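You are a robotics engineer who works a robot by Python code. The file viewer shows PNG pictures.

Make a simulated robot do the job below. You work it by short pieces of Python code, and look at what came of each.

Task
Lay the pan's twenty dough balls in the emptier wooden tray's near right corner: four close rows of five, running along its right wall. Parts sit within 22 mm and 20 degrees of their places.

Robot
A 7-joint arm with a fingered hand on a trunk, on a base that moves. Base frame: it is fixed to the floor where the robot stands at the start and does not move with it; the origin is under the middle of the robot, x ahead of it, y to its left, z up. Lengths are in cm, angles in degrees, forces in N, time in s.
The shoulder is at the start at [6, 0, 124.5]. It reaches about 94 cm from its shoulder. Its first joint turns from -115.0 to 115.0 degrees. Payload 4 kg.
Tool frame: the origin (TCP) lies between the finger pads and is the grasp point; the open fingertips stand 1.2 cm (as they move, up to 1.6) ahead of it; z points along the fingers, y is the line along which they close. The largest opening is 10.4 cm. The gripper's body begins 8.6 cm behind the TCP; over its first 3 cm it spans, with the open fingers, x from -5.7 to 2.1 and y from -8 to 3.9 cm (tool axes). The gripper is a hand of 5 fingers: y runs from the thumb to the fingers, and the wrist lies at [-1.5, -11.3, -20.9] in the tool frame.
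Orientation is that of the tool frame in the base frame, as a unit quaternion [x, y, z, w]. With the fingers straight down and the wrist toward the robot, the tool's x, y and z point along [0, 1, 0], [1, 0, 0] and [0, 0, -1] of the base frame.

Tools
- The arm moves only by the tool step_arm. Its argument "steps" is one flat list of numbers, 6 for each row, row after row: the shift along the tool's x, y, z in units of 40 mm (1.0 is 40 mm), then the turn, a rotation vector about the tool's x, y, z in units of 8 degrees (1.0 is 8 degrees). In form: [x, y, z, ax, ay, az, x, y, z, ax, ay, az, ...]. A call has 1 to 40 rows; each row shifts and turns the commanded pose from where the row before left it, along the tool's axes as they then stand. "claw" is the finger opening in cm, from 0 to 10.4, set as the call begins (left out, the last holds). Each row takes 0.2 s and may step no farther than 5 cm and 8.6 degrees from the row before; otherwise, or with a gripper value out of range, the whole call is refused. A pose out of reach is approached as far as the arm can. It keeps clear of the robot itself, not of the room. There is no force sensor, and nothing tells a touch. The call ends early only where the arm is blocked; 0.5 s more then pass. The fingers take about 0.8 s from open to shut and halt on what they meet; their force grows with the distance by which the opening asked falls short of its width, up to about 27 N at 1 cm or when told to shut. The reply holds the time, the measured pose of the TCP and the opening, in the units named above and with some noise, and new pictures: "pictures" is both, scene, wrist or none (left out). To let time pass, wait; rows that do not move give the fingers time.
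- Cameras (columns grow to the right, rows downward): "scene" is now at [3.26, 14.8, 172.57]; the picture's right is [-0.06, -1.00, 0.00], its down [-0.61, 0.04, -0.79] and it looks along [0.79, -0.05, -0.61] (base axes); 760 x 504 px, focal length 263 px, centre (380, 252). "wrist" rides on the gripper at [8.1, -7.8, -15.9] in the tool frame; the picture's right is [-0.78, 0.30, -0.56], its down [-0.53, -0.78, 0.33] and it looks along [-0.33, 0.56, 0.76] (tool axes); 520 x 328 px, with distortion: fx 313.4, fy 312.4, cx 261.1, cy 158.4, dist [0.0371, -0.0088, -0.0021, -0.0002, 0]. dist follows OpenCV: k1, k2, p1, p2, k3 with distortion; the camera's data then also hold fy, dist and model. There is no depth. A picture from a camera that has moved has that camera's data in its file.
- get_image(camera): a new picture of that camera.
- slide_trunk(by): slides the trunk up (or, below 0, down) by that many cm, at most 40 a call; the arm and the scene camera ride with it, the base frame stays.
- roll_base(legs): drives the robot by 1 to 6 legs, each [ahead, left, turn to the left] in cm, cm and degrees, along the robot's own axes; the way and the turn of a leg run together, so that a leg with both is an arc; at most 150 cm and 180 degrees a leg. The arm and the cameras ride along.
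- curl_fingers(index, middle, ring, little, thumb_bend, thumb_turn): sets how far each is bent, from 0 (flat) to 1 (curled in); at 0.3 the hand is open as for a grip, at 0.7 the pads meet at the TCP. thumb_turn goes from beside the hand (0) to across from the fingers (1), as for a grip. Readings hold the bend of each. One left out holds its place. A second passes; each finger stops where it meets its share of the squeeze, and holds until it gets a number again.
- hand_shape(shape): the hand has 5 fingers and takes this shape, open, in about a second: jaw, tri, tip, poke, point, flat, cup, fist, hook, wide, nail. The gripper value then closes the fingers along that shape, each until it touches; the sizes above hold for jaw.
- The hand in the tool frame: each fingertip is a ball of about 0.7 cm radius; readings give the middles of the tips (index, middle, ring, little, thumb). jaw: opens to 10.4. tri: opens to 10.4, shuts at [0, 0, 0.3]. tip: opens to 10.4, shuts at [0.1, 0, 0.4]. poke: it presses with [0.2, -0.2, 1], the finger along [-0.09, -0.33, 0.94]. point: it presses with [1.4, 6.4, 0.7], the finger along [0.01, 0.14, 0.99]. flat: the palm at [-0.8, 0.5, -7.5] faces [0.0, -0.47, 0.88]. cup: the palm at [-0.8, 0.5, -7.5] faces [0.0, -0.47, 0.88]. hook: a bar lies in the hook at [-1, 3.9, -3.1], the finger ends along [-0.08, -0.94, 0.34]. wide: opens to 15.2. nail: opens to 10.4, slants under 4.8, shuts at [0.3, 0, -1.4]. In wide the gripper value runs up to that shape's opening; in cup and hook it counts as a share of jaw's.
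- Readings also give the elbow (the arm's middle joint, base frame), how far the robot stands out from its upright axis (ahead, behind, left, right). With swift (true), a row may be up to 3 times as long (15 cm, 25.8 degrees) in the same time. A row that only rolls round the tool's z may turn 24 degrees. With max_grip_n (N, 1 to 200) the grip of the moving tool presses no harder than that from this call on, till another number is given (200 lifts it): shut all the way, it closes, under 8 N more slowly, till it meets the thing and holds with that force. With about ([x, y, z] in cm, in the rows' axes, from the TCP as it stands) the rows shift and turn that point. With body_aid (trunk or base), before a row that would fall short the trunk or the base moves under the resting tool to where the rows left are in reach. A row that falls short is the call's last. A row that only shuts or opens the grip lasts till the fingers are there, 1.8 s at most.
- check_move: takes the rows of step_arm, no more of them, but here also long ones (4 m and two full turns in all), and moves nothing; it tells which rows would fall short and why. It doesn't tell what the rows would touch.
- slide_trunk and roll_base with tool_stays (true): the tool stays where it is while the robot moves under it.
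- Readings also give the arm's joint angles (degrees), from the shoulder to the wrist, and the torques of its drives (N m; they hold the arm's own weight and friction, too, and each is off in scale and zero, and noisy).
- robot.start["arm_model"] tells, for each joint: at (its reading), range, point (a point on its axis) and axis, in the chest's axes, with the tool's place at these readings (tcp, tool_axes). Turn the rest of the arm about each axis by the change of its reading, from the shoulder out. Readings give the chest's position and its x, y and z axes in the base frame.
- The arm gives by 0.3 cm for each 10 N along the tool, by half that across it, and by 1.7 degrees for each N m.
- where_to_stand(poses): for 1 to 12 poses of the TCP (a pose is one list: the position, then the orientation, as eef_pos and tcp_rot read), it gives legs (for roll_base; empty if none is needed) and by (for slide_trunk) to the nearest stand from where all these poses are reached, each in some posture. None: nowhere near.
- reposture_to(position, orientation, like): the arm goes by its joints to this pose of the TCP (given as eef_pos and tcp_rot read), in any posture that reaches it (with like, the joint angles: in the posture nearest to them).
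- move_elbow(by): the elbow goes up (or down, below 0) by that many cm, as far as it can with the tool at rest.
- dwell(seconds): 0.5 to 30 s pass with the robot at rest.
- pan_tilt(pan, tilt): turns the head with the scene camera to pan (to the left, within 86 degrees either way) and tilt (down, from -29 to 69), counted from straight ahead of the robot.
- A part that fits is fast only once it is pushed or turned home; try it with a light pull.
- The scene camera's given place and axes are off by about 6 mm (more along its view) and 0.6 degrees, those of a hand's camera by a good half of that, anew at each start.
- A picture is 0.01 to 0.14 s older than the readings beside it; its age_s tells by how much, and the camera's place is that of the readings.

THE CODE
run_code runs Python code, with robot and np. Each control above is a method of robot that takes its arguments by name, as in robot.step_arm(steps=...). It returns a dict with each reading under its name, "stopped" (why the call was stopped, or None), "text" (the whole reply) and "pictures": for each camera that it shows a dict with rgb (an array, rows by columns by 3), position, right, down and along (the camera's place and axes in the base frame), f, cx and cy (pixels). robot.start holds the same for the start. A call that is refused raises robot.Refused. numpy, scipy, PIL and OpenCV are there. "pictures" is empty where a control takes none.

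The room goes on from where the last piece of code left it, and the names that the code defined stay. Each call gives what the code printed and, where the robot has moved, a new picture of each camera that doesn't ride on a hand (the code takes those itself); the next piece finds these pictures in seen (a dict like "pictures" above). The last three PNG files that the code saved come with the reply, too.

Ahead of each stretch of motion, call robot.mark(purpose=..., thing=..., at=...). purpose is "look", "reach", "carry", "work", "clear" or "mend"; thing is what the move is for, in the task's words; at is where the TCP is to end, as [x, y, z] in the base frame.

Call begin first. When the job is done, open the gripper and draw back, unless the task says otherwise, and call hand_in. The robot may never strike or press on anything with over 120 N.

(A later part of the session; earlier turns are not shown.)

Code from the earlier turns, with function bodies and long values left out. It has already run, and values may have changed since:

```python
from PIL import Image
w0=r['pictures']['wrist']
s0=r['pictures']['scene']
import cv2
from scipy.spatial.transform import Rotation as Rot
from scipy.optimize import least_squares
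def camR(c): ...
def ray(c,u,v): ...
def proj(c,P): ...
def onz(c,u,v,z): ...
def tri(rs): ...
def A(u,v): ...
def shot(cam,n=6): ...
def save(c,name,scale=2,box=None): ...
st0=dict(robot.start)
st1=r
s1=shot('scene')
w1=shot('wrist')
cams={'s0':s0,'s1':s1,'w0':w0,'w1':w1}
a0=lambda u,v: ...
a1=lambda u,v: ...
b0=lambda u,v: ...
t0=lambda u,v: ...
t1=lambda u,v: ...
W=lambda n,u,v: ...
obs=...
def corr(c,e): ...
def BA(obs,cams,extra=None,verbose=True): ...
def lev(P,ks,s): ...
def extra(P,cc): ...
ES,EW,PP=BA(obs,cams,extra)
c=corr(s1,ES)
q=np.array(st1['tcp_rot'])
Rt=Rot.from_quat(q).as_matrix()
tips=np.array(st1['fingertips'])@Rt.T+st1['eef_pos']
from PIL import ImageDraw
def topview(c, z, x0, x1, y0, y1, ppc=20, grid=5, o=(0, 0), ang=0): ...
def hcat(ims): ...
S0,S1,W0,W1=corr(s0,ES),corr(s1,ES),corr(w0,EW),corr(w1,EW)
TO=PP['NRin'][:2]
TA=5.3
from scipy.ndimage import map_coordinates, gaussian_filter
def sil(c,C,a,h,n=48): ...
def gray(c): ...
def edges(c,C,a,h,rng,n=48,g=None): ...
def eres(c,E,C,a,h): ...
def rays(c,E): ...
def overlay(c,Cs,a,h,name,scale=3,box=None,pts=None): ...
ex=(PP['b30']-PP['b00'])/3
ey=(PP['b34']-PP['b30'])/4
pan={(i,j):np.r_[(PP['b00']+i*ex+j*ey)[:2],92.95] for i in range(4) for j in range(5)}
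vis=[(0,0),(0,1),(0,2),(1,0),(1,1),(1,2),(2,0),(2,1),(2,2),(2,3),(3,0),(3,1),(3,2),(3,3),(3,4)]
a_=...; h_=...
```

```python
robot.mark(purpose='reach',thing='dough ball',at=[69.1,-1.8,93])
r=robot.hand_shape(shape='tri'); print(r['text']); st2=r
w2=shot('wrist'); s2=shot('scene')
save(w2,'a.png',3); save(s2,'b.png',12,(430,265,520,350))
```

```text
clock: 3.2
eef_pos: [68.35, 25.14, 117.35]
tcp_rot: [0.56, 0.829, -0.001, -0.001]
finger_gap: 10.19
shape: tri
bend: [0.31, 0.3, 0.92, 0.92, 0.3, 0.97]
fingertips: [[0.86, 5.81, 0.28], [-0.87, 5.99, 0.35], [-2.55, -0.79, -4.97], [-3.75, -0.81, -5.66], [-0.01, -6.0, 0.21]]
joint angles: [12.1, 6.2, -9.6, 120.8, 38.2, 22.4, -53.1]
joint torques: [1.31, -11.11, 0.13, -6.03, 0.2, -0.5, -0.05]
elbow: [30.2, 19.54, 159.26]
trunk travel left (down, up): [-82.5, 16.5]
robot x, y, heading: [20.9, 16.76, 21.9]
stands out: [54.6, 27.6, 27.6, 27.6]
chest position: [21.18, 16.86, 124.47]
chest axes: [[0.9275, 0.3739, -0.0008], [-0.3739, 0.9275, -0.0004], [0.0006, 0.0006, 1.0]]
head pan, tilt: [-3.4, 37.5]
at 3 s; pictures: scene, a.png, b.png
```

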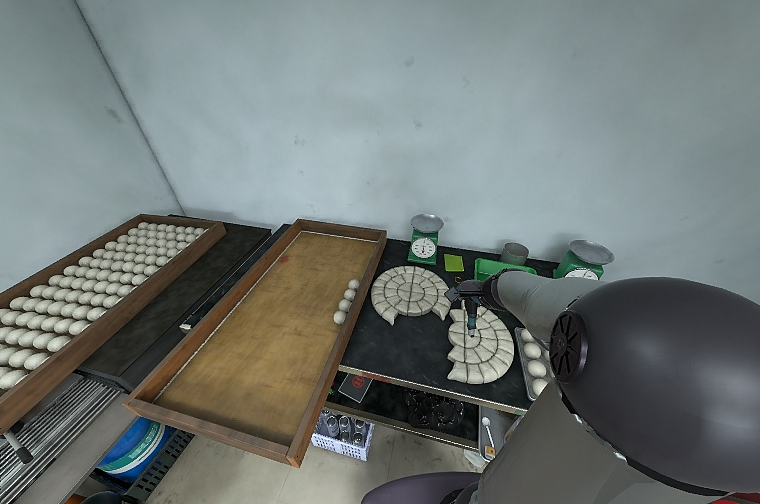

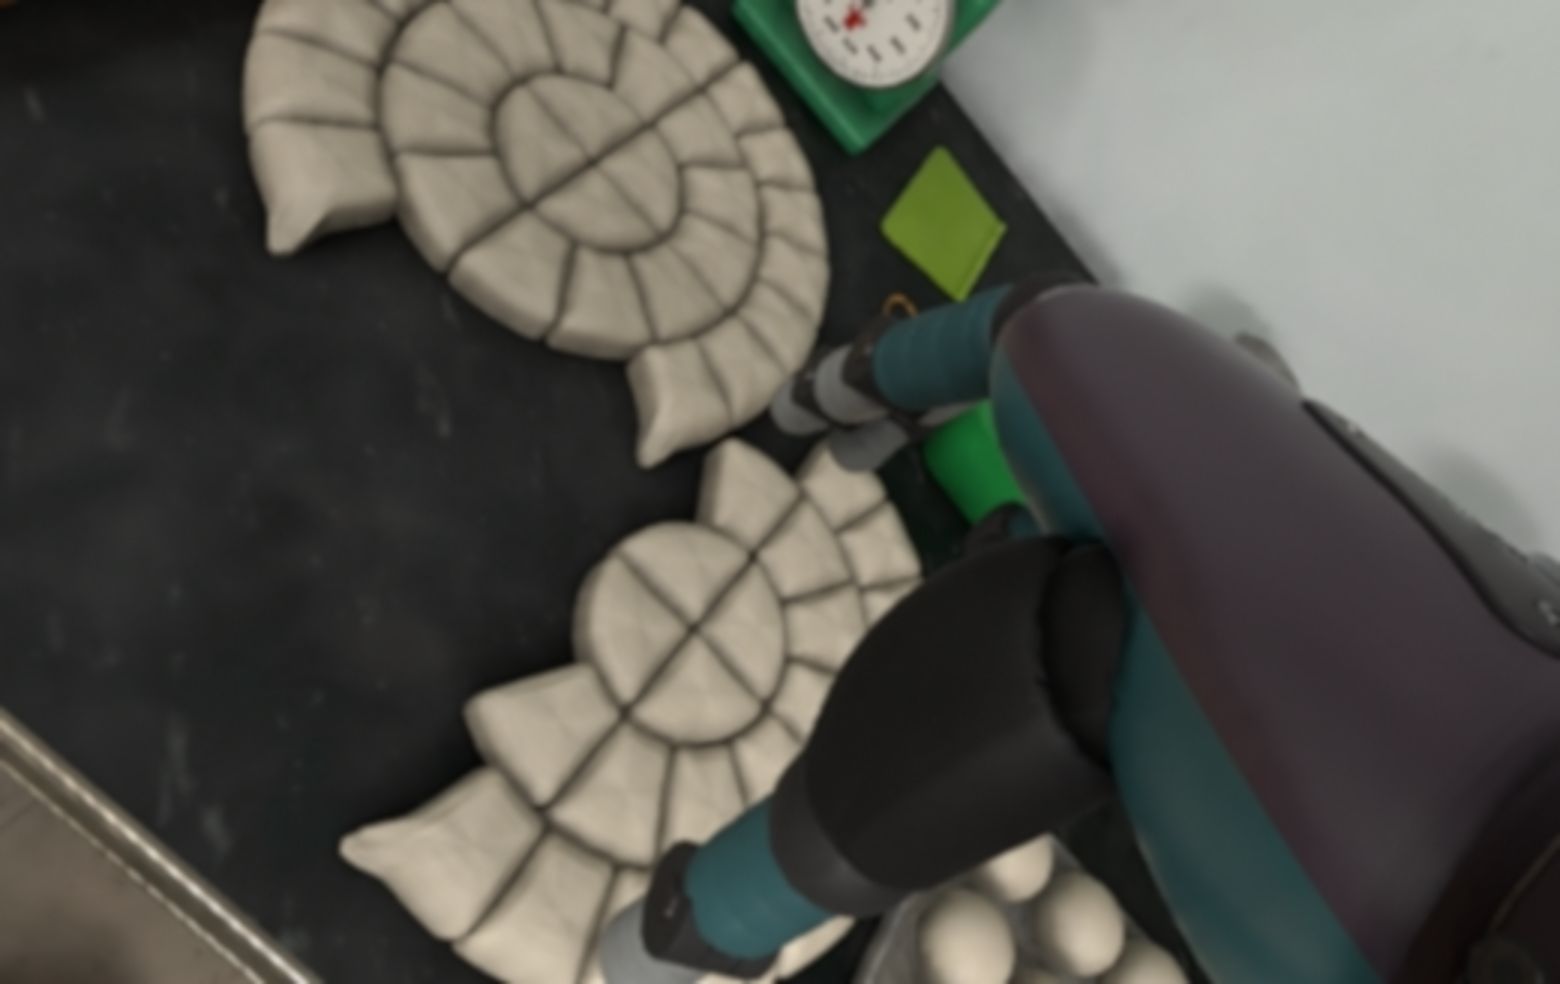

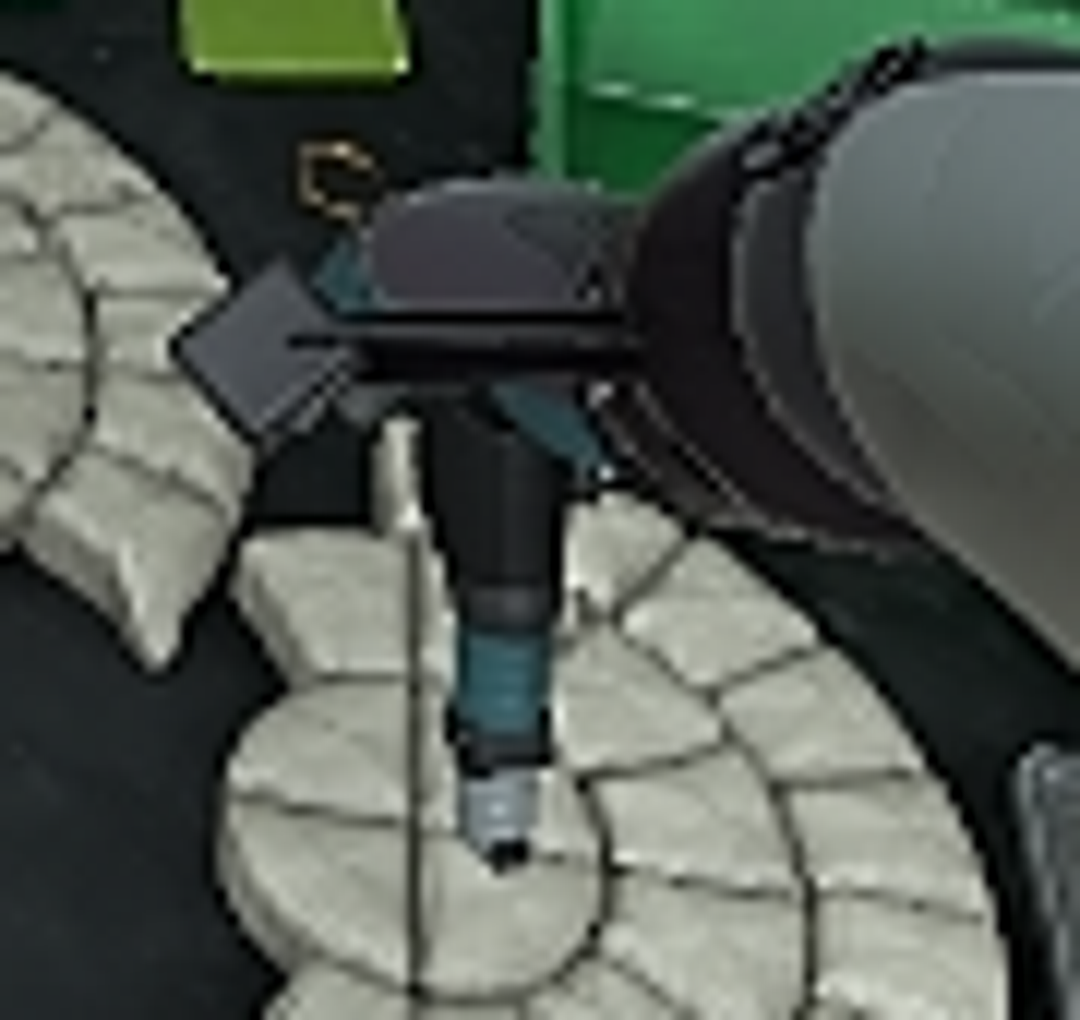

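```python
def pose(r): return np.array(r['eef_pos'],float),Rot.from_quat(r['tcp_rot'])
def sideview(c,r,x=0,ppc=45,ylim=(-12,9),zlim=(-14,4)):
    p,R=pose(r); H=int((zlim[1]-zlim[0])*ppc);Wd=int((ylim[1]-ylim[0])*ppc)
    yy,zz=np.meshgrid(ylim[0]+(np.arange(Wd)+.5)/ppc,zlim[0]+(np.arange(H)+.5)/ppc)
    P=R.apply(np.stack([np.full_like(yy,x),yy,zz],-1).reshape(-1,3))+p
    uv=(proj(c,P)-.5).reshape(H,Wd,2).astype(np.float32)
    im=Image.fromarray(cv2.remap(c.get('avg',c['rgb']),uv[...,0],uv[...,1],cv2.INTER_CUBIC)); d=ImageDraw.Draw(im,'RGBA')
    for y in range(ylim[0],ylim[1]): d.line([((y-ylim[0])*ppc,0),((y-ylim[0])*ppc,H)],fill=(0,255,255,60)); d.text(((y-ylim[0])*ppc+2,2),str(y),fill=(255,255,0))
    for z in range(zlim[0],zlim[1]): d.line([(0,(z-zlim[0])*ppc),(Wd,(z-zlim[0])*ppc)],fill=(0,255,255,60)); d.text((2,(z-zlim[0])*ppc+2),str(z),fill=(255,255,0))
    for t in r['fingertips']:
        u,v=(t[1]-ylim[0])*ppc,(t[2]-zlim[0])*ppc; d.ellipse([u-.7*ppc,v-.7*ppc,u+.7*ppc,v+.7*ppc],outline=(255,0,0))
    return im
sideview(corr(w2,EW),st2).save('a.png')

am=st0['arm_model']
def FK(q):
    R=np.eye(3);t=np.zeros(3); pts=[]
    for i in range(7):
        ax=np.array(am['axis'][i]);ax=ax/np.linalg.norm(ax);pt=np.array(am['point'][i])
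        pts.append(R@pt+t)
        Ri=Rot.from_rotvec(ax*np.radians(q[i]-am['at'][i])).as_matrix()
        t=t+R@(pt-Ri@pt);R=R@Ri
    return R@am['tcp']+t,R@np.array(am['tool_axes']).T,pts
def ori(yaw,tilt=0):
    # tool y points along yaw; tilt>0 leans the wrist forward over the ball
    R0=np.array([[0,1,0],[1,0,0],[0,0,-1.]]).T
    return Rot.from_euler('z',yaw,degrees=True)*Rot.from_euler('y',tilt,degrees=True)*Rot.from_matrix(R0)
CP=np.array(st2['chest position']);CR=np.array(st2['chest axes']).T
lo,hi=np.array(am['range']).T
def IK(p,R,q0,dz=0):
    pc=CR.T@(p-CP-[0,0,dz]);Rc=CR.T@R.as_matrix()
    def f(q):
        a,b,_=FK(q); return np.r_[a-pc,30*Rot.from_matrix(b@Rc.T).as_rotvec(),0.004*(q-q0)]
    s=least_squares(f,np.clip(q0,lo+.1,hi-.1),bounds=(lo,hi)); return s.x,np.linalg.norm(s.fun[:6]),CR@FK(s.x)[2][3]+CP+[0,0,dz]
def T2B(x,y,z):
    ca,sa=np.cos(np.radians(TA)),np.sin(np.radians(TA)); return np.array([TO[0]+ca*x-sa*y,TO[1]+sa*x+ca*y,z])
q0=np.array(st2['joint angles'])
for tilt in (0,10,20):
  for nm,p,yaw in [('p00',pan[0,0],-39),('p04',pan[0,4],-39),('p34',pan[3,4],-39),('p30',pan[3,0],-39),('t00',T2B(3.8,3.8,93.5),50),('t40',T2B(27,3.8,93.5),50),('t03',T2B(3.8,21,93.5),50),('t43',T2B(27,21,93.5),50)]:
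    print(tilt,nm,*IK(p,ori(yaw,tilt),q0))
```

```text
0 p00 [ 50.1   48.88   4.15 115.37  28.02 -23.17 -17.03] 0.007396901401137387 [ 49.91   6.58 147.51]
0 p04 [ 72.35  62.4    3.15  77.73  47.07   5.07 -56.59] 0.007064278560479439 [ 46.44  -4.88 140.71]
0 p34 [ 49.59  85.73 -28.93  30.42  36.08  30.94  -7.19] 0.019790068260488274 [ 57.59   2.83 127.1 ]
0 p30 [ 14.3   68.88 -35.41  77.41  53.66  11.54  -9.2 ] 0.009347254013651824 [ 59.03  23.38 137.1 ]
0 t00 [-50.43  48.65  15.93 118.12  57.31 -35.25 -31.59] 0.005409881447071236 [ 34.61  44.07 147.61]
0 t40 [-25.49  53.96  10.4   98.77  42.73 -13.12 -44.19] 0.0029667087758783925 [ 45.8   39.87 145.08]
0 t03 [-53.59  61.99  20.97  82.62  89.95 -35.86 -71.78] 0.009773056405982004 [ 34.37  48.95 140.93]
0 t43 [ -28.44   72.19   30.96   63.47   97.72  -29.58 -109.73] 0.017927577516992418 [ 47.91  44.7  135.2 ]
10 p00 [ 45.04  48.24  -3.35 109.14  47.9   -5.31 -34.43] 0.005791494102467797 [ 50.68   8.79 147.8 ]
10 p04 [ 58.78  66.42 -19.48  68.37  47.17  25.57 -41.08] 0.005378693394065062 [ 52.35  -0.21 138.49]
10 p34 [ 56.75  96.48 -25.41   2.    23.62  53.76   4.13] 0.9003953034717881 [ 55.23  -0.83 120.54]
10 p30 [ 18.29  70.24 -35.29  68.8   41.9   26.55   1.12] 0.008531949331024411 [ 59.54  21.13 136.32]
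10 t00 [-49.48  47.08  13.71 113.07  79.78 -22.96 -55.21] 0.007746682369371895 [ 34.82  43.32 148.33]
10 t40 [-42.82  55.2  -13.42  91.25  42.43   9.86 -30.77] 0.006782216128295998 [ 38.91  45.03 144.46]
10 t03 [-45.24  66.15  32.93  75.79 103.02 -41.92 -93.37] 0.012193487745662607 [ 39.07  48.53 138.65]
10 t43 [ -25.44   78.76   44.12   52.06  108.51  -43.68 -131.65] 0.019394362846844745 [ 49.91  44.29 131.32]
20 p00 [ 30.48  52.68 -23.83 101.6   50.64  17.56 -29.1 ] 0.0030224941583571734 [ 54.19  14.89 145.71]
20 p04 [ 57.42  71.76 -25.26  56.33  38.07  41.7  -27.53] 0.009087012479182251 [ 53.74  -0.27 135.45]
20 p34 [ 56.94  95.64 -25.07   2.    24.03  61.02   3.81] 3.977085774189561 [ 55.21  -0.95 121.05]
20 p30 [ 23.98  72.78 -32.35  57.73  34.75  41.44   6.26] 0.00983199588755861 [ 60.08  17.84 134.85]
20 t00 [-78.73  50.48 -25.61 106.71  40.3   14.88  -2.01] 0.010852510437820645 [ 21.65  45.56 146.76]
20 t40 [-44.7   58.67 -18.2   82.13  29.94  26.31 -16.1 ] 0.006674364231965651 [ 38.51  46.48 142.69]
20 t03 [-77.52  67.16 -27.57  67.05  24.    37.07  23.13] 0.009439723186455336 [ 21.35  50.85 138.08]
20 t43 [-49.27  79.98 -22.66  35.55  21.6   50.38   8.57] 0.015927281023513474 [ 37.76  51.66 130.58]
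at 3 s; pictures: a.png
```

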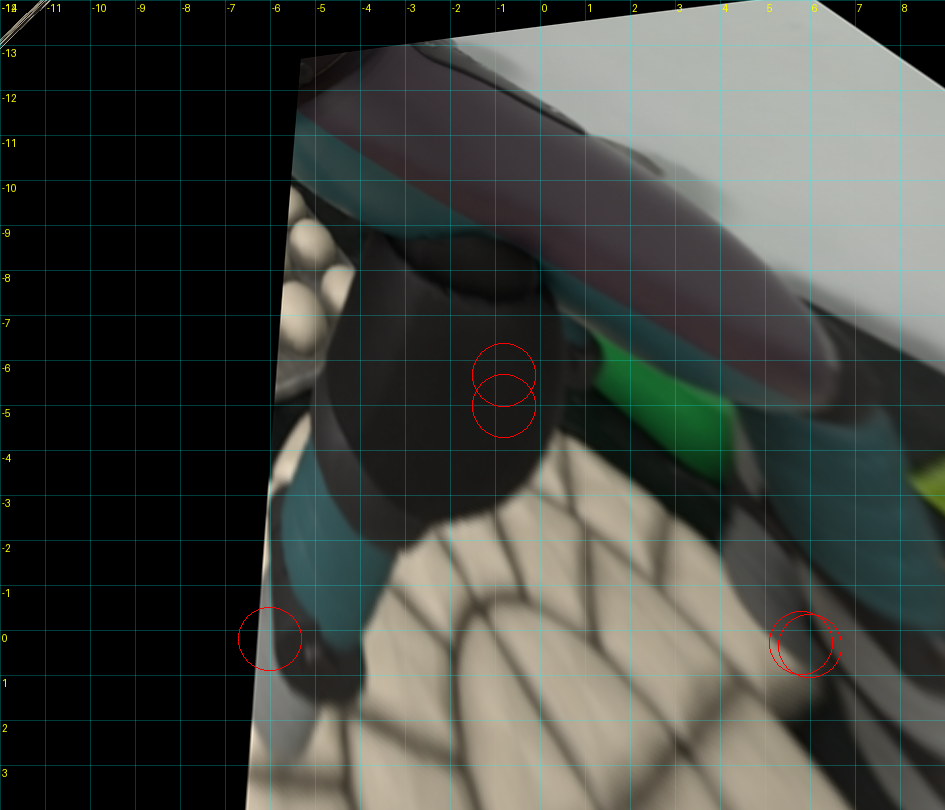

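```python
for a,b in [((538,905),(420,298)),((1098,836),(915,568)),((443,595),(585,-10))]:
    print(tri([ray(S0,330+a[0]/7,190+a[1]/7),ray(W0,b[0]/3,b[1]/3)]))
PO=pan[0,0][:2]
hcat([topview(W0,91.5,-7,26,-33,7,20,2,PO,5.9),topview(S0,91.5,-7,26,-33,7,20,2,PO,5.9)]).save('a.png')
```

```text
(array([66.86,  1.23, 90.24]), [np.float64(0.10212291699199483), np.float64(0.10212291699198828)])
(array([ 69.59, -30.89,  91.02]), [np.float64(0.04040107240352027), np.float64(0.040401072403520345)])
(array([91.73,  4.18, 90.96]), [np.float64(0.262605958407975), np.float64(0.2626059584080183)])
at 3 s; pictures: a.png
```

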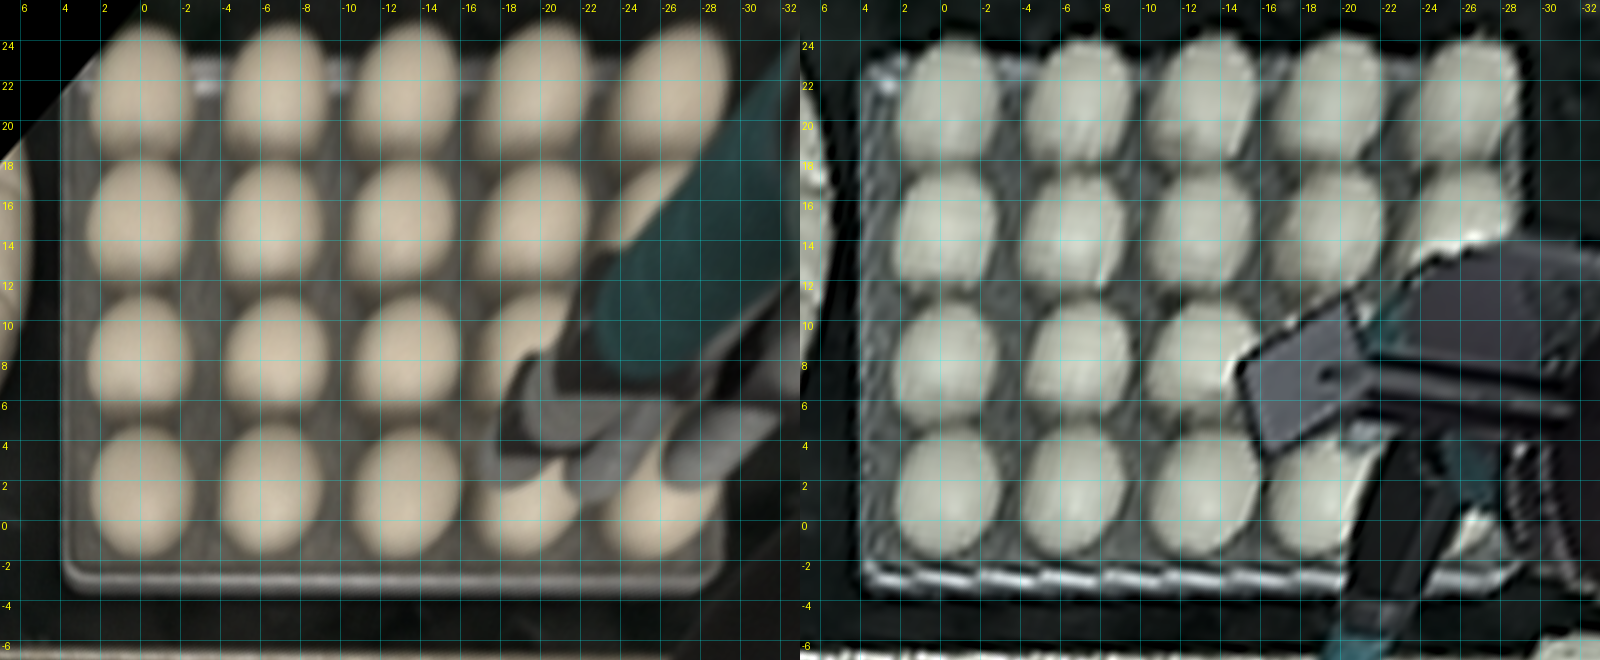

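```python
from scipy.spatial.transform import Slerp
from scipy.ndimage import gaussian_filter1d
SH=(CP+CR@np.array([5.9,0,0]))[:2]
CMD={'p':np.mean([st1['eef_pos'],st2['eef_pos']],0),'yaw':21.95,'tilt':0.}
def cur(): return np.r_[CMD['p'],CMD['yaw'],CMD['tilt']]
def timed(D,v0=0.8,v1=0.5,vmax=4.7,acc=1.3,vlim=None):
    # D: dense n x 5 (x,y,z,yaw,tilt) -> one pose per row
    dl=np.linalg.norm(np.diff(D[:,:3],axis=0),axis=1); da=np.linalg.norm(np.diff(D[:,3:],axis=0),axis=1)
    ds=np.maximum(dl,da*4.7/7.8)+1e-9
    v=np.full(len(D),vmax,float)
    if vlim is not None: v=np.minimum(v,vlim(D))
    v[0]=min(v[0],v0);v[-1]=min(v[-1],v1)
    for i in range(1,len(v)): v[i]=min(v[i],np.sqrt(v[i-1]**2+2*acc*ds[i-1]))
    for i in range(len(v)-2,-1,-1): v[i]=min(v[i],np.sqrt(v[i+1]**2+2*acc*ds[i]))
    t=np.r_[0,np.cumsum(ds/((v[1:]+v[:-1])/2))]; n=max(1,int(np.ceil(t[-1])))
    ts=np.linspace(0,t[-1],n+1)[1:]
    return np.stack([np.interp(ts,t,D[:,k]) for k in range(5)],1)
def line(a,b,n=40): return np.linspace(a,b,n)
def torows(Q,start=None):
    a=cur() if start is None else start; p=a[:3];R=ori(a[3],a[4]); out=[]
    for q in Q:
        R2=ori(q[3],q[4]); out+=list(R.inv().apply(q[:3]-p)/4)+list(np.degrees((R.inv()*R2).as_rotvec())/8); p,R=q[:3],R2
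    return [round(float(x),5) for x in out]
LOG=[]
def brief(r):
    p,R=pose(r); e=np.degrees((R*ori(CMD['yaw'],CMD['tilt']).inv()).as_rotvec())
    print('t',r['clock'],'pos',p,'err',p-CMD['p'],'rot',e,'gap',r['finger_gap'],'q',r['joint angles'],'stop',r['stopped'])
def run(Q,quiet=False,**kw):
    r=robot.step_arm(steps=torows(Q),**kw); q=Q[-1]
    CMD.update(p=np.array(q[:3]),yaw=q[3],tilt=q[4]); LOG.append(r)
    if not quiet: brief(r)
    if r['stopped'] or np.linalg.norm(np.array(r['eef_pos'])-CMD['p'])>1.2: print(r['text']); raise RuntimeError('short')
    return r
def smooth(s): s=np.clip(s,0,1); return s*s*(3-2*s)
def arc(a,b,n=120):
    # swing about the shoulder
    ra,rb=np.linalg.norm(a[:2]-SH),np.linalg.norm(b[:2]-SH)
    ta,tb=np.arctan2(*(a[:2]-SH)[::-1]),np.arctan2(*(b[:2]-SH)[::-1])
    s=np.linspace(0,1,n); rr=ra+(rb-ra)*s; th=ta+(tb-ta)*s
    D=np.linspace(a,b,n); D[:,0]=SH[0]+rr*np.cos(th); D[:,1]=SH[1]+rr*np.sin(th); return D
goal=np.r_[pan[0,4][:2],101.5,-39,10]
D=arc(cur(),goal); s=np.linspace(0,1,len(D)); D[:,2]=cur()[2]+(goal[2]-cur()[2])*(0.5*s+0.5*s**3)
Q=timed(D); print(len(Q))
print(robot.check_move(steps=torows(Q))['text'])
robot.mark(purpose='reach',thing='dough ball',at=[float(x) for x in pan[0,4]])
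r=run(Q,claw=6.6); print(r['text']); st3=r
w3=shot('wrist'); s3=shot('scene')
overlay(corr(w3,EW),pan.values(),2.52,2.25,'a.png',3)
```

```text
15
every row is in reach
fingertips at the last pose, as now bent (base frame): [[76.9, -29.9, 100.2], [75.8, -31.4, 100.1], [70.4, -29.0, 106.6], [69.7, -30.0, 107.2], [67.3, -23.4, 102.4]]
t 7.6 pos [ 71.87 -27.1  101.38] err [-0.05 -0.17 -0.12] rot [ 0.08 -0.05  0.27] gap 6.6 q [55.0, 58.1, -26.5, 70.3, 46.4, 34.0, -38.3] stop None
clock: 7.6
eef_pos: [71.87, -27.1, 101.38]
tcp_rot: [0.898, 0.431, -0.037, -0.079]
finger_gap: 6.6
shape: tri
bend: [0.45, 0.44, 0.95, 0.96, 0.45, 0.99]
fingertips: [[0.84, 3.91, 0.43], [-0.85, 3.97, 0.44], [-2.47, -0.73, -5.51], [-3.59, -0.9, -6.16], [-0.04, -4.06, 0.24]]
joint angles: [55.0, 58.1, -26.5, 70.3, 46.4, 34.0, -38.3]
joint torques: [1.79, -26.59, -2.35, -5.37, 0.21, -0.6, -0.07]
elbow: [51.76, 2.71, 142.97]
joints allow a turn about the tool's z of: [100.0, -80.0]
trunk travel left (down, up): [-82.5, 16.5]
robot x, y, heading: [20.9, 16.76, 21.9]
stands out: [35.5, 27.6, 27.6, 67.2]
chest position: [21.16, 16.75, 124.6]
chest axes: [[0.9275, 0.3739, -0.0009], [-0.3739, 0.9275, 0.0013], [0.0013, -0.0008, 1.0]]
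head pan, tilt: [-3.4, 37.5]
at 8 s; pictures: scene, a.png
```

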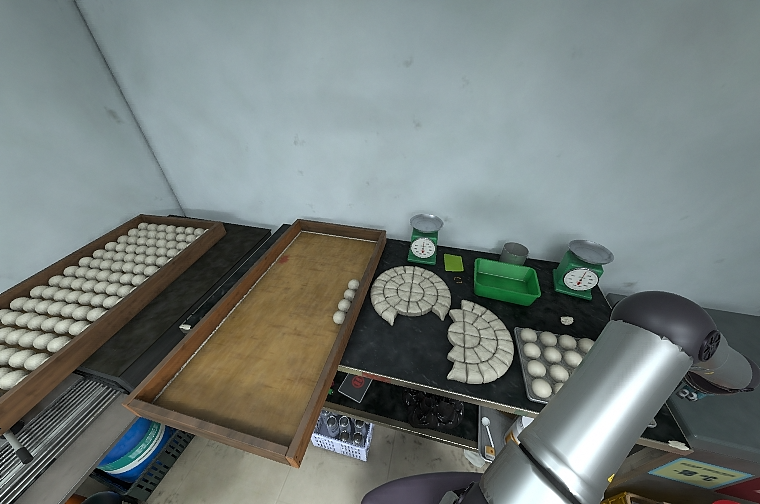

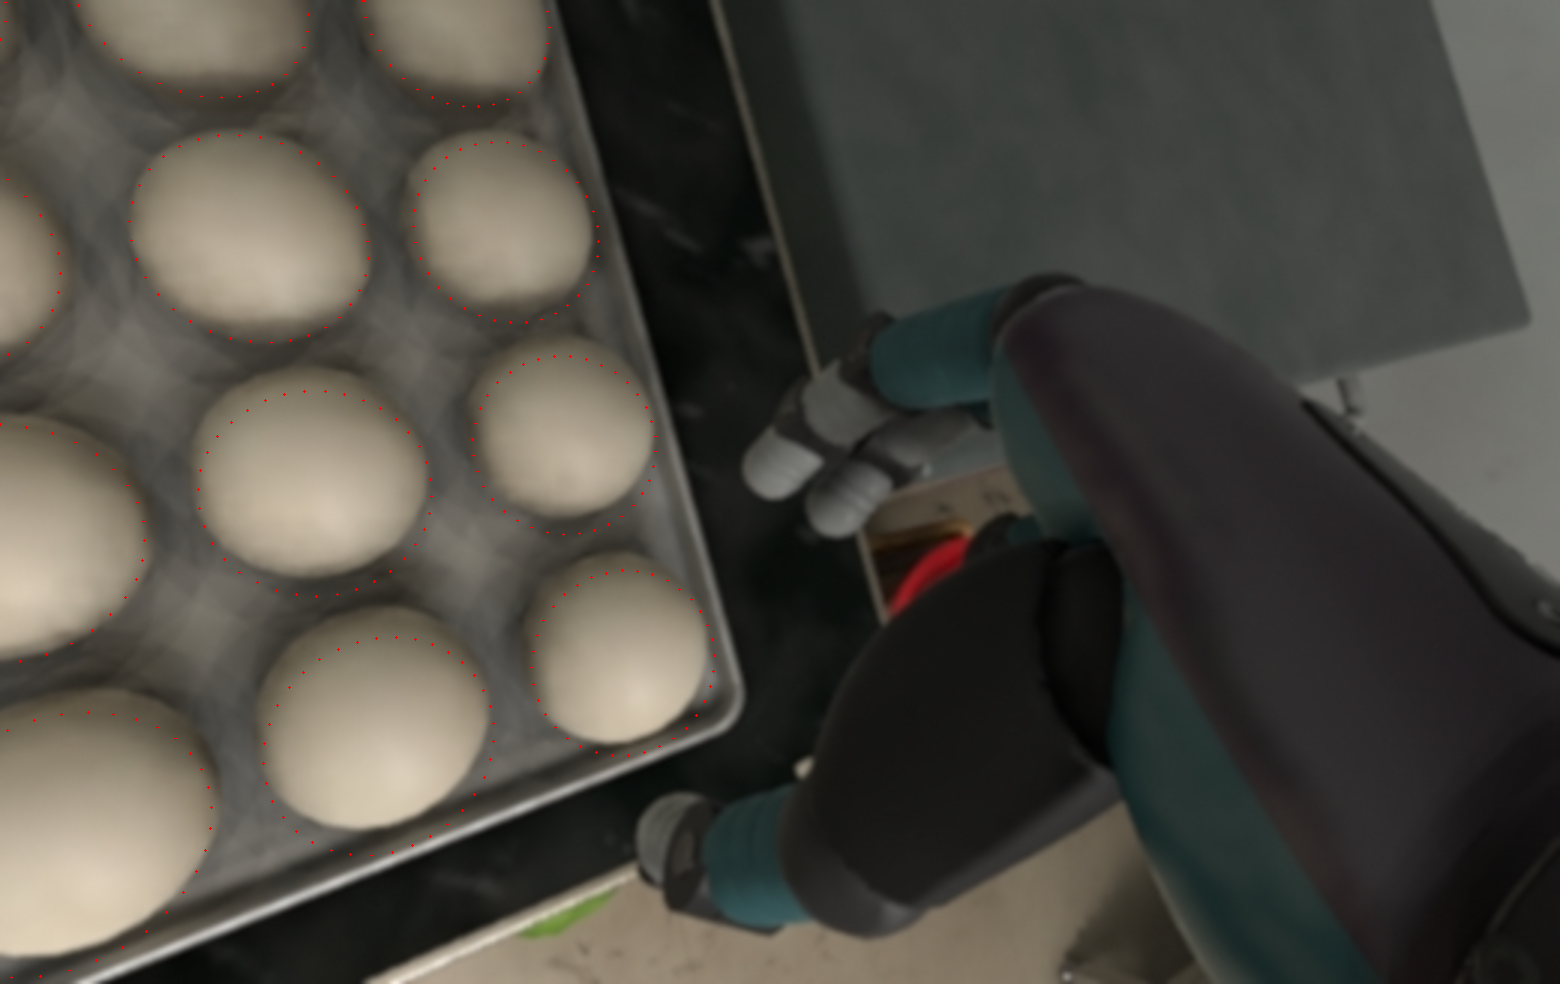

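```python
def chroma(c):
    if 'ch' not in c:
        I=c.get('avg',c['rgb']).astype(float); L=I.mean(2)
        c['ch']=gaussian_filter(np.clip((I[...,0]-I[...,2])/(L+25),0,0.2)*500+40*np.log(L+10),0.7)
    return c['ch']
Image.fromarray(np.clip((chroma(w3)-130)*1.5,0,255).astype(np.uint8)).resize((1560,984)).save('b.png')
visd={'w0':vis,'w3':[(0,2),(0,3),(0,4),(1,2),(1,3),(1,4),(2,2),(2,3),(2,4),(3,3),(3,4)]}
cams.update(w3=w3,s3=s3)
keys=sorted(set(sum(visd.values(),[])))
a_,h_,zb=2.52,2.25,92.8
names=[k for k in obs if k[0]!='b']
Pn=np.array([PP[k] for k in names])
for it,rng in enumerate([12,5,3]):
    Es={(n,k):edges(corr(cams[n],EW),pan[k],a_,h_,rng if n=='w3' else 3,g=chroma(cams[n]))[0] for n in visd for k in visd[n]}
    def res(x):
        es,ew=x[:6],x[6:12]; a,h,z=x[12:15]; B=dict(zip(keys,x[15:15+2*len(keys)].reshape(-1,2))); P=dict(zip(names,x[15+2*len(keys):].reshape(-1,3)))
        cc={n:corr(c,es if n[0]=='s' else ew) for n,c in cams.items()}
        out=[es/np.array([.5,.5,.8,.5,.5,.5]),ew/np.array([.3,.3,.45,.3,.3,.3])]
        for k in names:
            for n,u,v in obs[k]: out.append((proj(cc[n],P[k])[0]-[u,v])/(0.35 if n[0]=='s' else 0.7))
        for k in obs:
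            if k[0]=='b':
                for n,u,v in obs[k]:
                    if n!='w0': out.append((proj(cc[n],np.r_[B[int(k[1]),int(k[2])],z])[0]-[u,v])/(0.5 if n[0]=='s' else 1.5))
        out+=[lev(P,['NRin','NRseam','NRout','FRtop','FLtop'],0.1),lev(P,['Ac','An','Af','Bc','Bn','Bf','Bn2'],0.2),(P['NRout']-P['NRbot'])[:2]/0.05]
        for (n,k),E in Es.items():
            if len(E): out.append(eres(cc[n],E,np.r_[B[k],z],a,h)/(0.3 if n=='w0' else 0.15))
        return np.concatenate(out)
    sol=least_squares(res,np.r_[ES,EW,a_,h_,zb,np.ravel([pan[k][:2] for k in keys]),Pn.ravel()],loss='cauchy',max_nfev=25)
    x=sol.x; ES,EW=x[:6],x[6:12]; a_,h_,zb=x[12:15]; Pn=x[15+2*len(keys):].reshape(-1,3)
    for k,b in zip(keys,x[15:15+2*len(keys)].reshape(-1,2)): pan[k]=np.r_[b,zb]
    print(ES,EW,a_,h_,zb,np.median(abs(sol.fun)))
for k in pan: print(k,pan[k])
for k,p in zip(names,Pn):
    if k[0] in 'NFn': print(k,p)
overlay(corr(w3,EW),pan.values(),a_,h_,'a.png',3)
overlay(corr(w0,EW),pan.values(),a_,h_,'c.png',5,(130,0,340,200))
```

```text
[-0.21 -0.05  0.21 -0.4  -0.18 -0.36] [ 0.18  0.55  0.58 -0.1  -0.43  0.35] 2.6453123628764903 2.490474134397251 92.02907117620137 0.18459073666527362
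[-0.2  -0.08  0.21 -0.39 -0.19 -0.37] [ 0.19  0.44  0.56 -0.16 -0.39  0.31] 2.648011798116965 2.515819846164084 92.00016427822217 0.18483264768544616
[-0.2  -0.08  0.21 -0.39 -0.2  -0.37] [ 0.19  0.43  0.54 -0.16 -0.39  0.31] 2.6473427716989266 2.516017251546578 91.99989744132371 0.18696297925252728
(0, 0) [69.58 -2.16 92.  ]
(0, 1) [70.28 -8.29 92.  ]
(0, 2) [ 70.85 -14.85  92.  ]
(0, 3) [ 71.59 -20.84  92.  ]
(0, 4) [ 72.02 -27.16  92.  ]
(1, 0) [75.77 -1.42 92.  ]
(1, 1) [76.43 -7.96 92.  ]
(1, 2) [ 77.04 -14.16  92.  ]
(1, 3) [ 77.85 -20.18  92.  ]
(1, 4) [ 78.52 -26.67  92.  ]
(2, 0) [82.33 -0.74 92.  ]
(2, 1) [82.62 -7.01 92.  ]
(2, 2) [ 83.42 -13.25  92.  ]
(2, 3) [ 83.99 -19.64  92.  ]
(2, 4) [ 84.62 -25.83  92.  ]
(3, 0) [88.46 -0.25 92.  ]
(3, 1) [89.11 -6.68 92.  ]
(3, 2) [ 89.83 -12.81  92.  ]
(3, 3) [ 90.38 -19.04  92.  ]
(3, 4) [ 90.94 -25.55  92.  ]
NRin [31.53 58.86 97.37]
NRseam [29.88 58.67 97.36]
NRout [30.06 56.76 97.37]
NRbot [30.06 56.76 89.55]
nail1 [30.98 56.9  95.08]
nail2 [30.87 56.68 91.62]
FRtop [128.11  65.71  97.36]
FLtop [123.9  115.26  97.36]
FLfloor [120.01 112.16  92.39]
at 8 s; pictures: b.png, a.png, c.png
```

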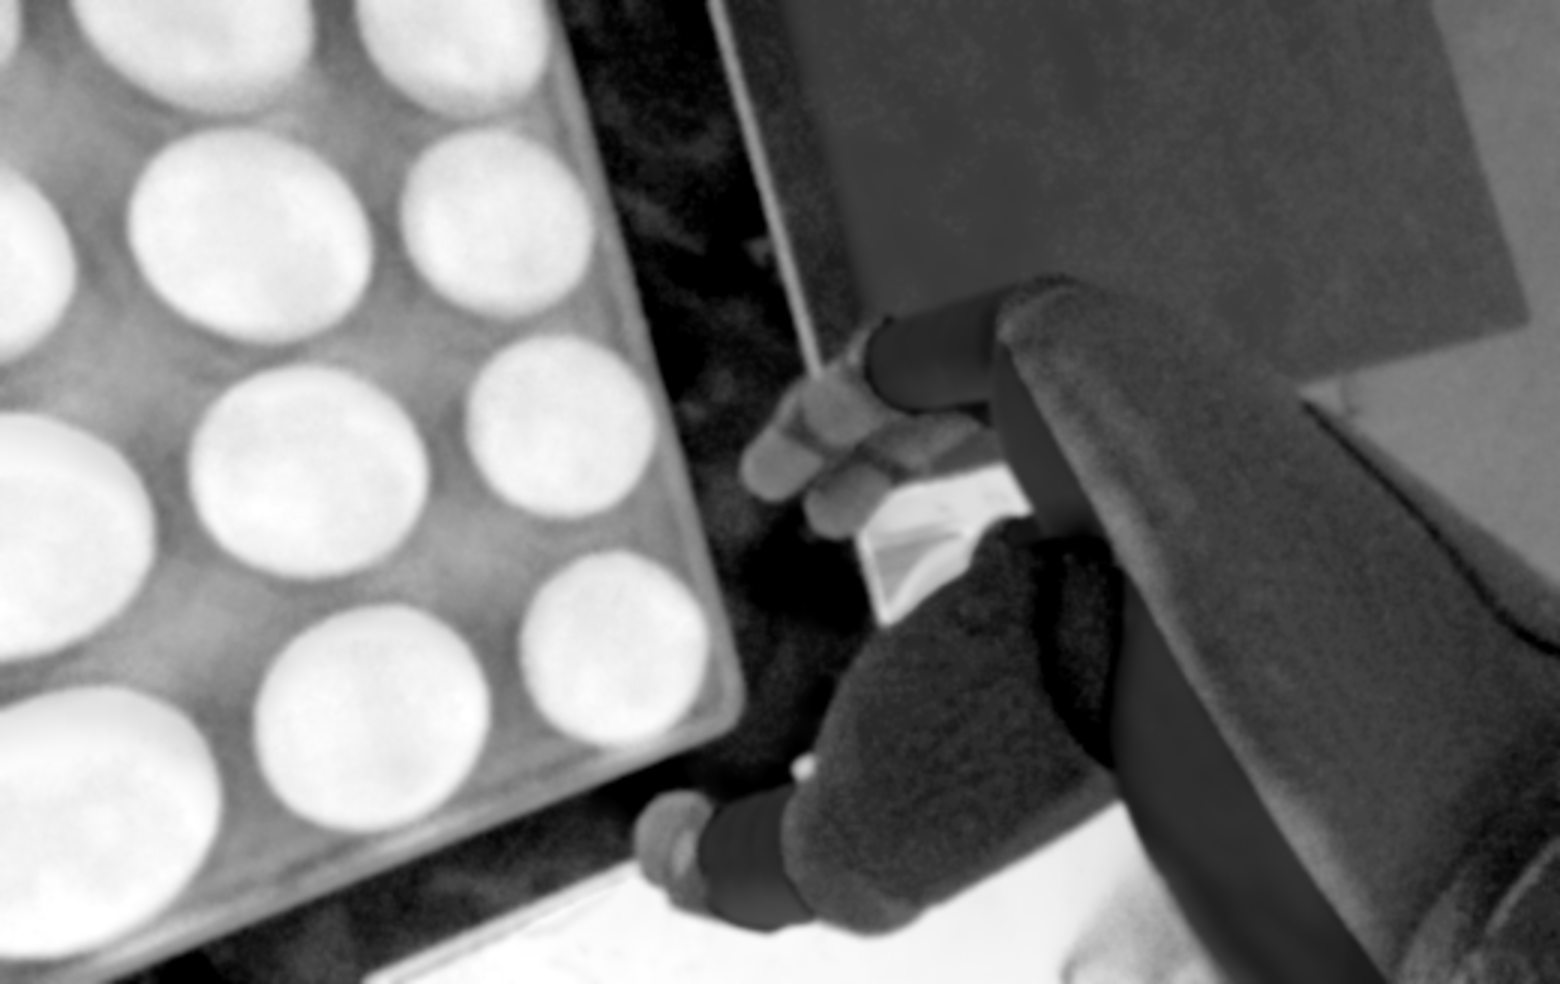

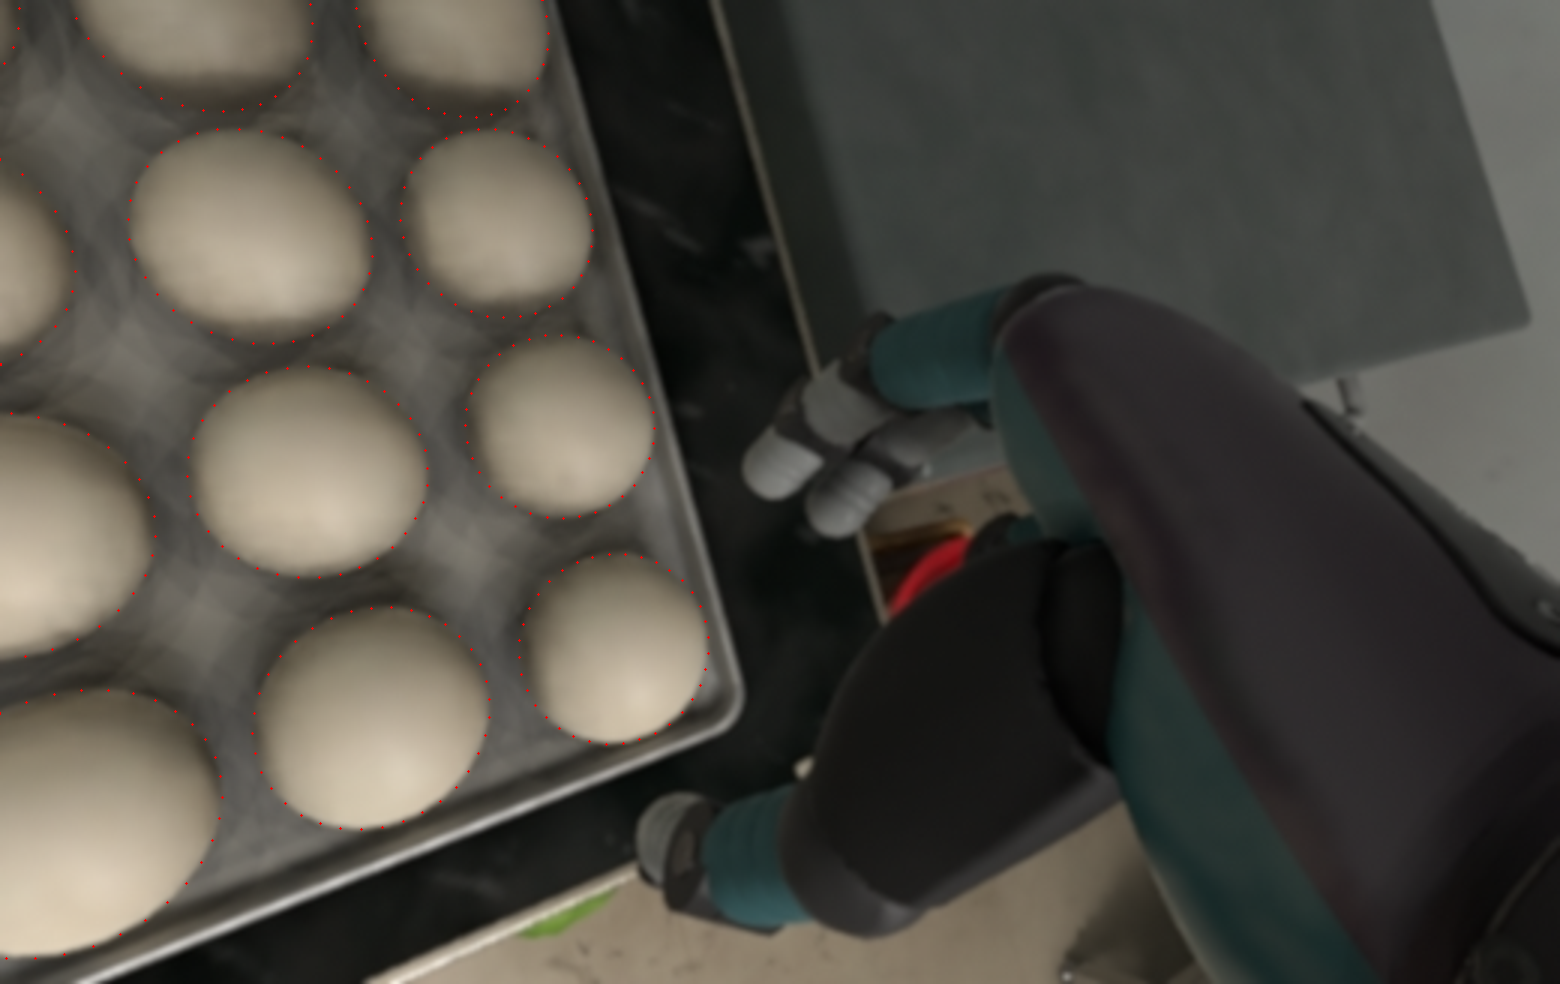

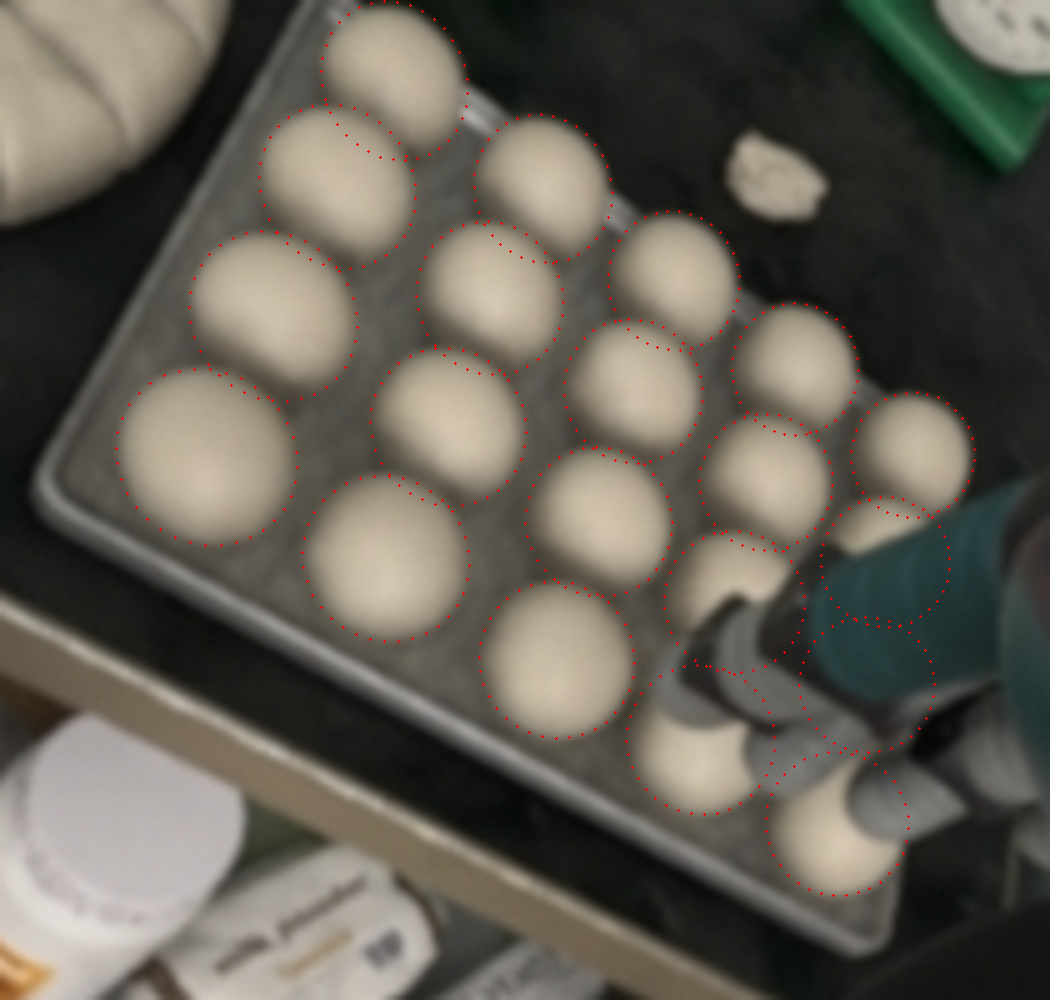

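```python
def tipsB(r):
    p,R=pose(r); return R.apply(np.array(r['fingertips']))+p
i1=overlay(corr(w3,EW),tipsB(st3)[[0,1,4]],.7,.7,None,6,(195,120,325,320))
i2=overlay(w3,tipsB(st3)[[0,1,4]],.7,.7,None,6,(195,120,325,320))
hcat([i1,i2]).save('a.png')
hcat([overlay(corr(s2,ES),tipsB(st2)[[0,1,4]],.7,.7,None,20,(450,290,490,345)),overlay(s2,tipsB(st2)[[0,1,4]],.7,.7,None,20,(450,290,490,345))]).save('b.png')
for c,r in ((w0,st0),(w1,st1),(w2,st2),(w3,st3)):
    p,R=pose(r); print(R.inv().apply(c['position']-p),R.inv().apply(c['along'])*10)
```

```text
[  8.16  -7.79 -15.99] [-3.34  5.54  7.62]
[  8.22  -7.76 -16.05] [-3.35  5.56  7.61]
[  8.24  -7.8  -16.01] [-3.35  5.58  7.59]
[  8.33  -7.75 -15.98] [-3.34  5.55  7.62]
at 8 s; pictures: a.png, b.png
```

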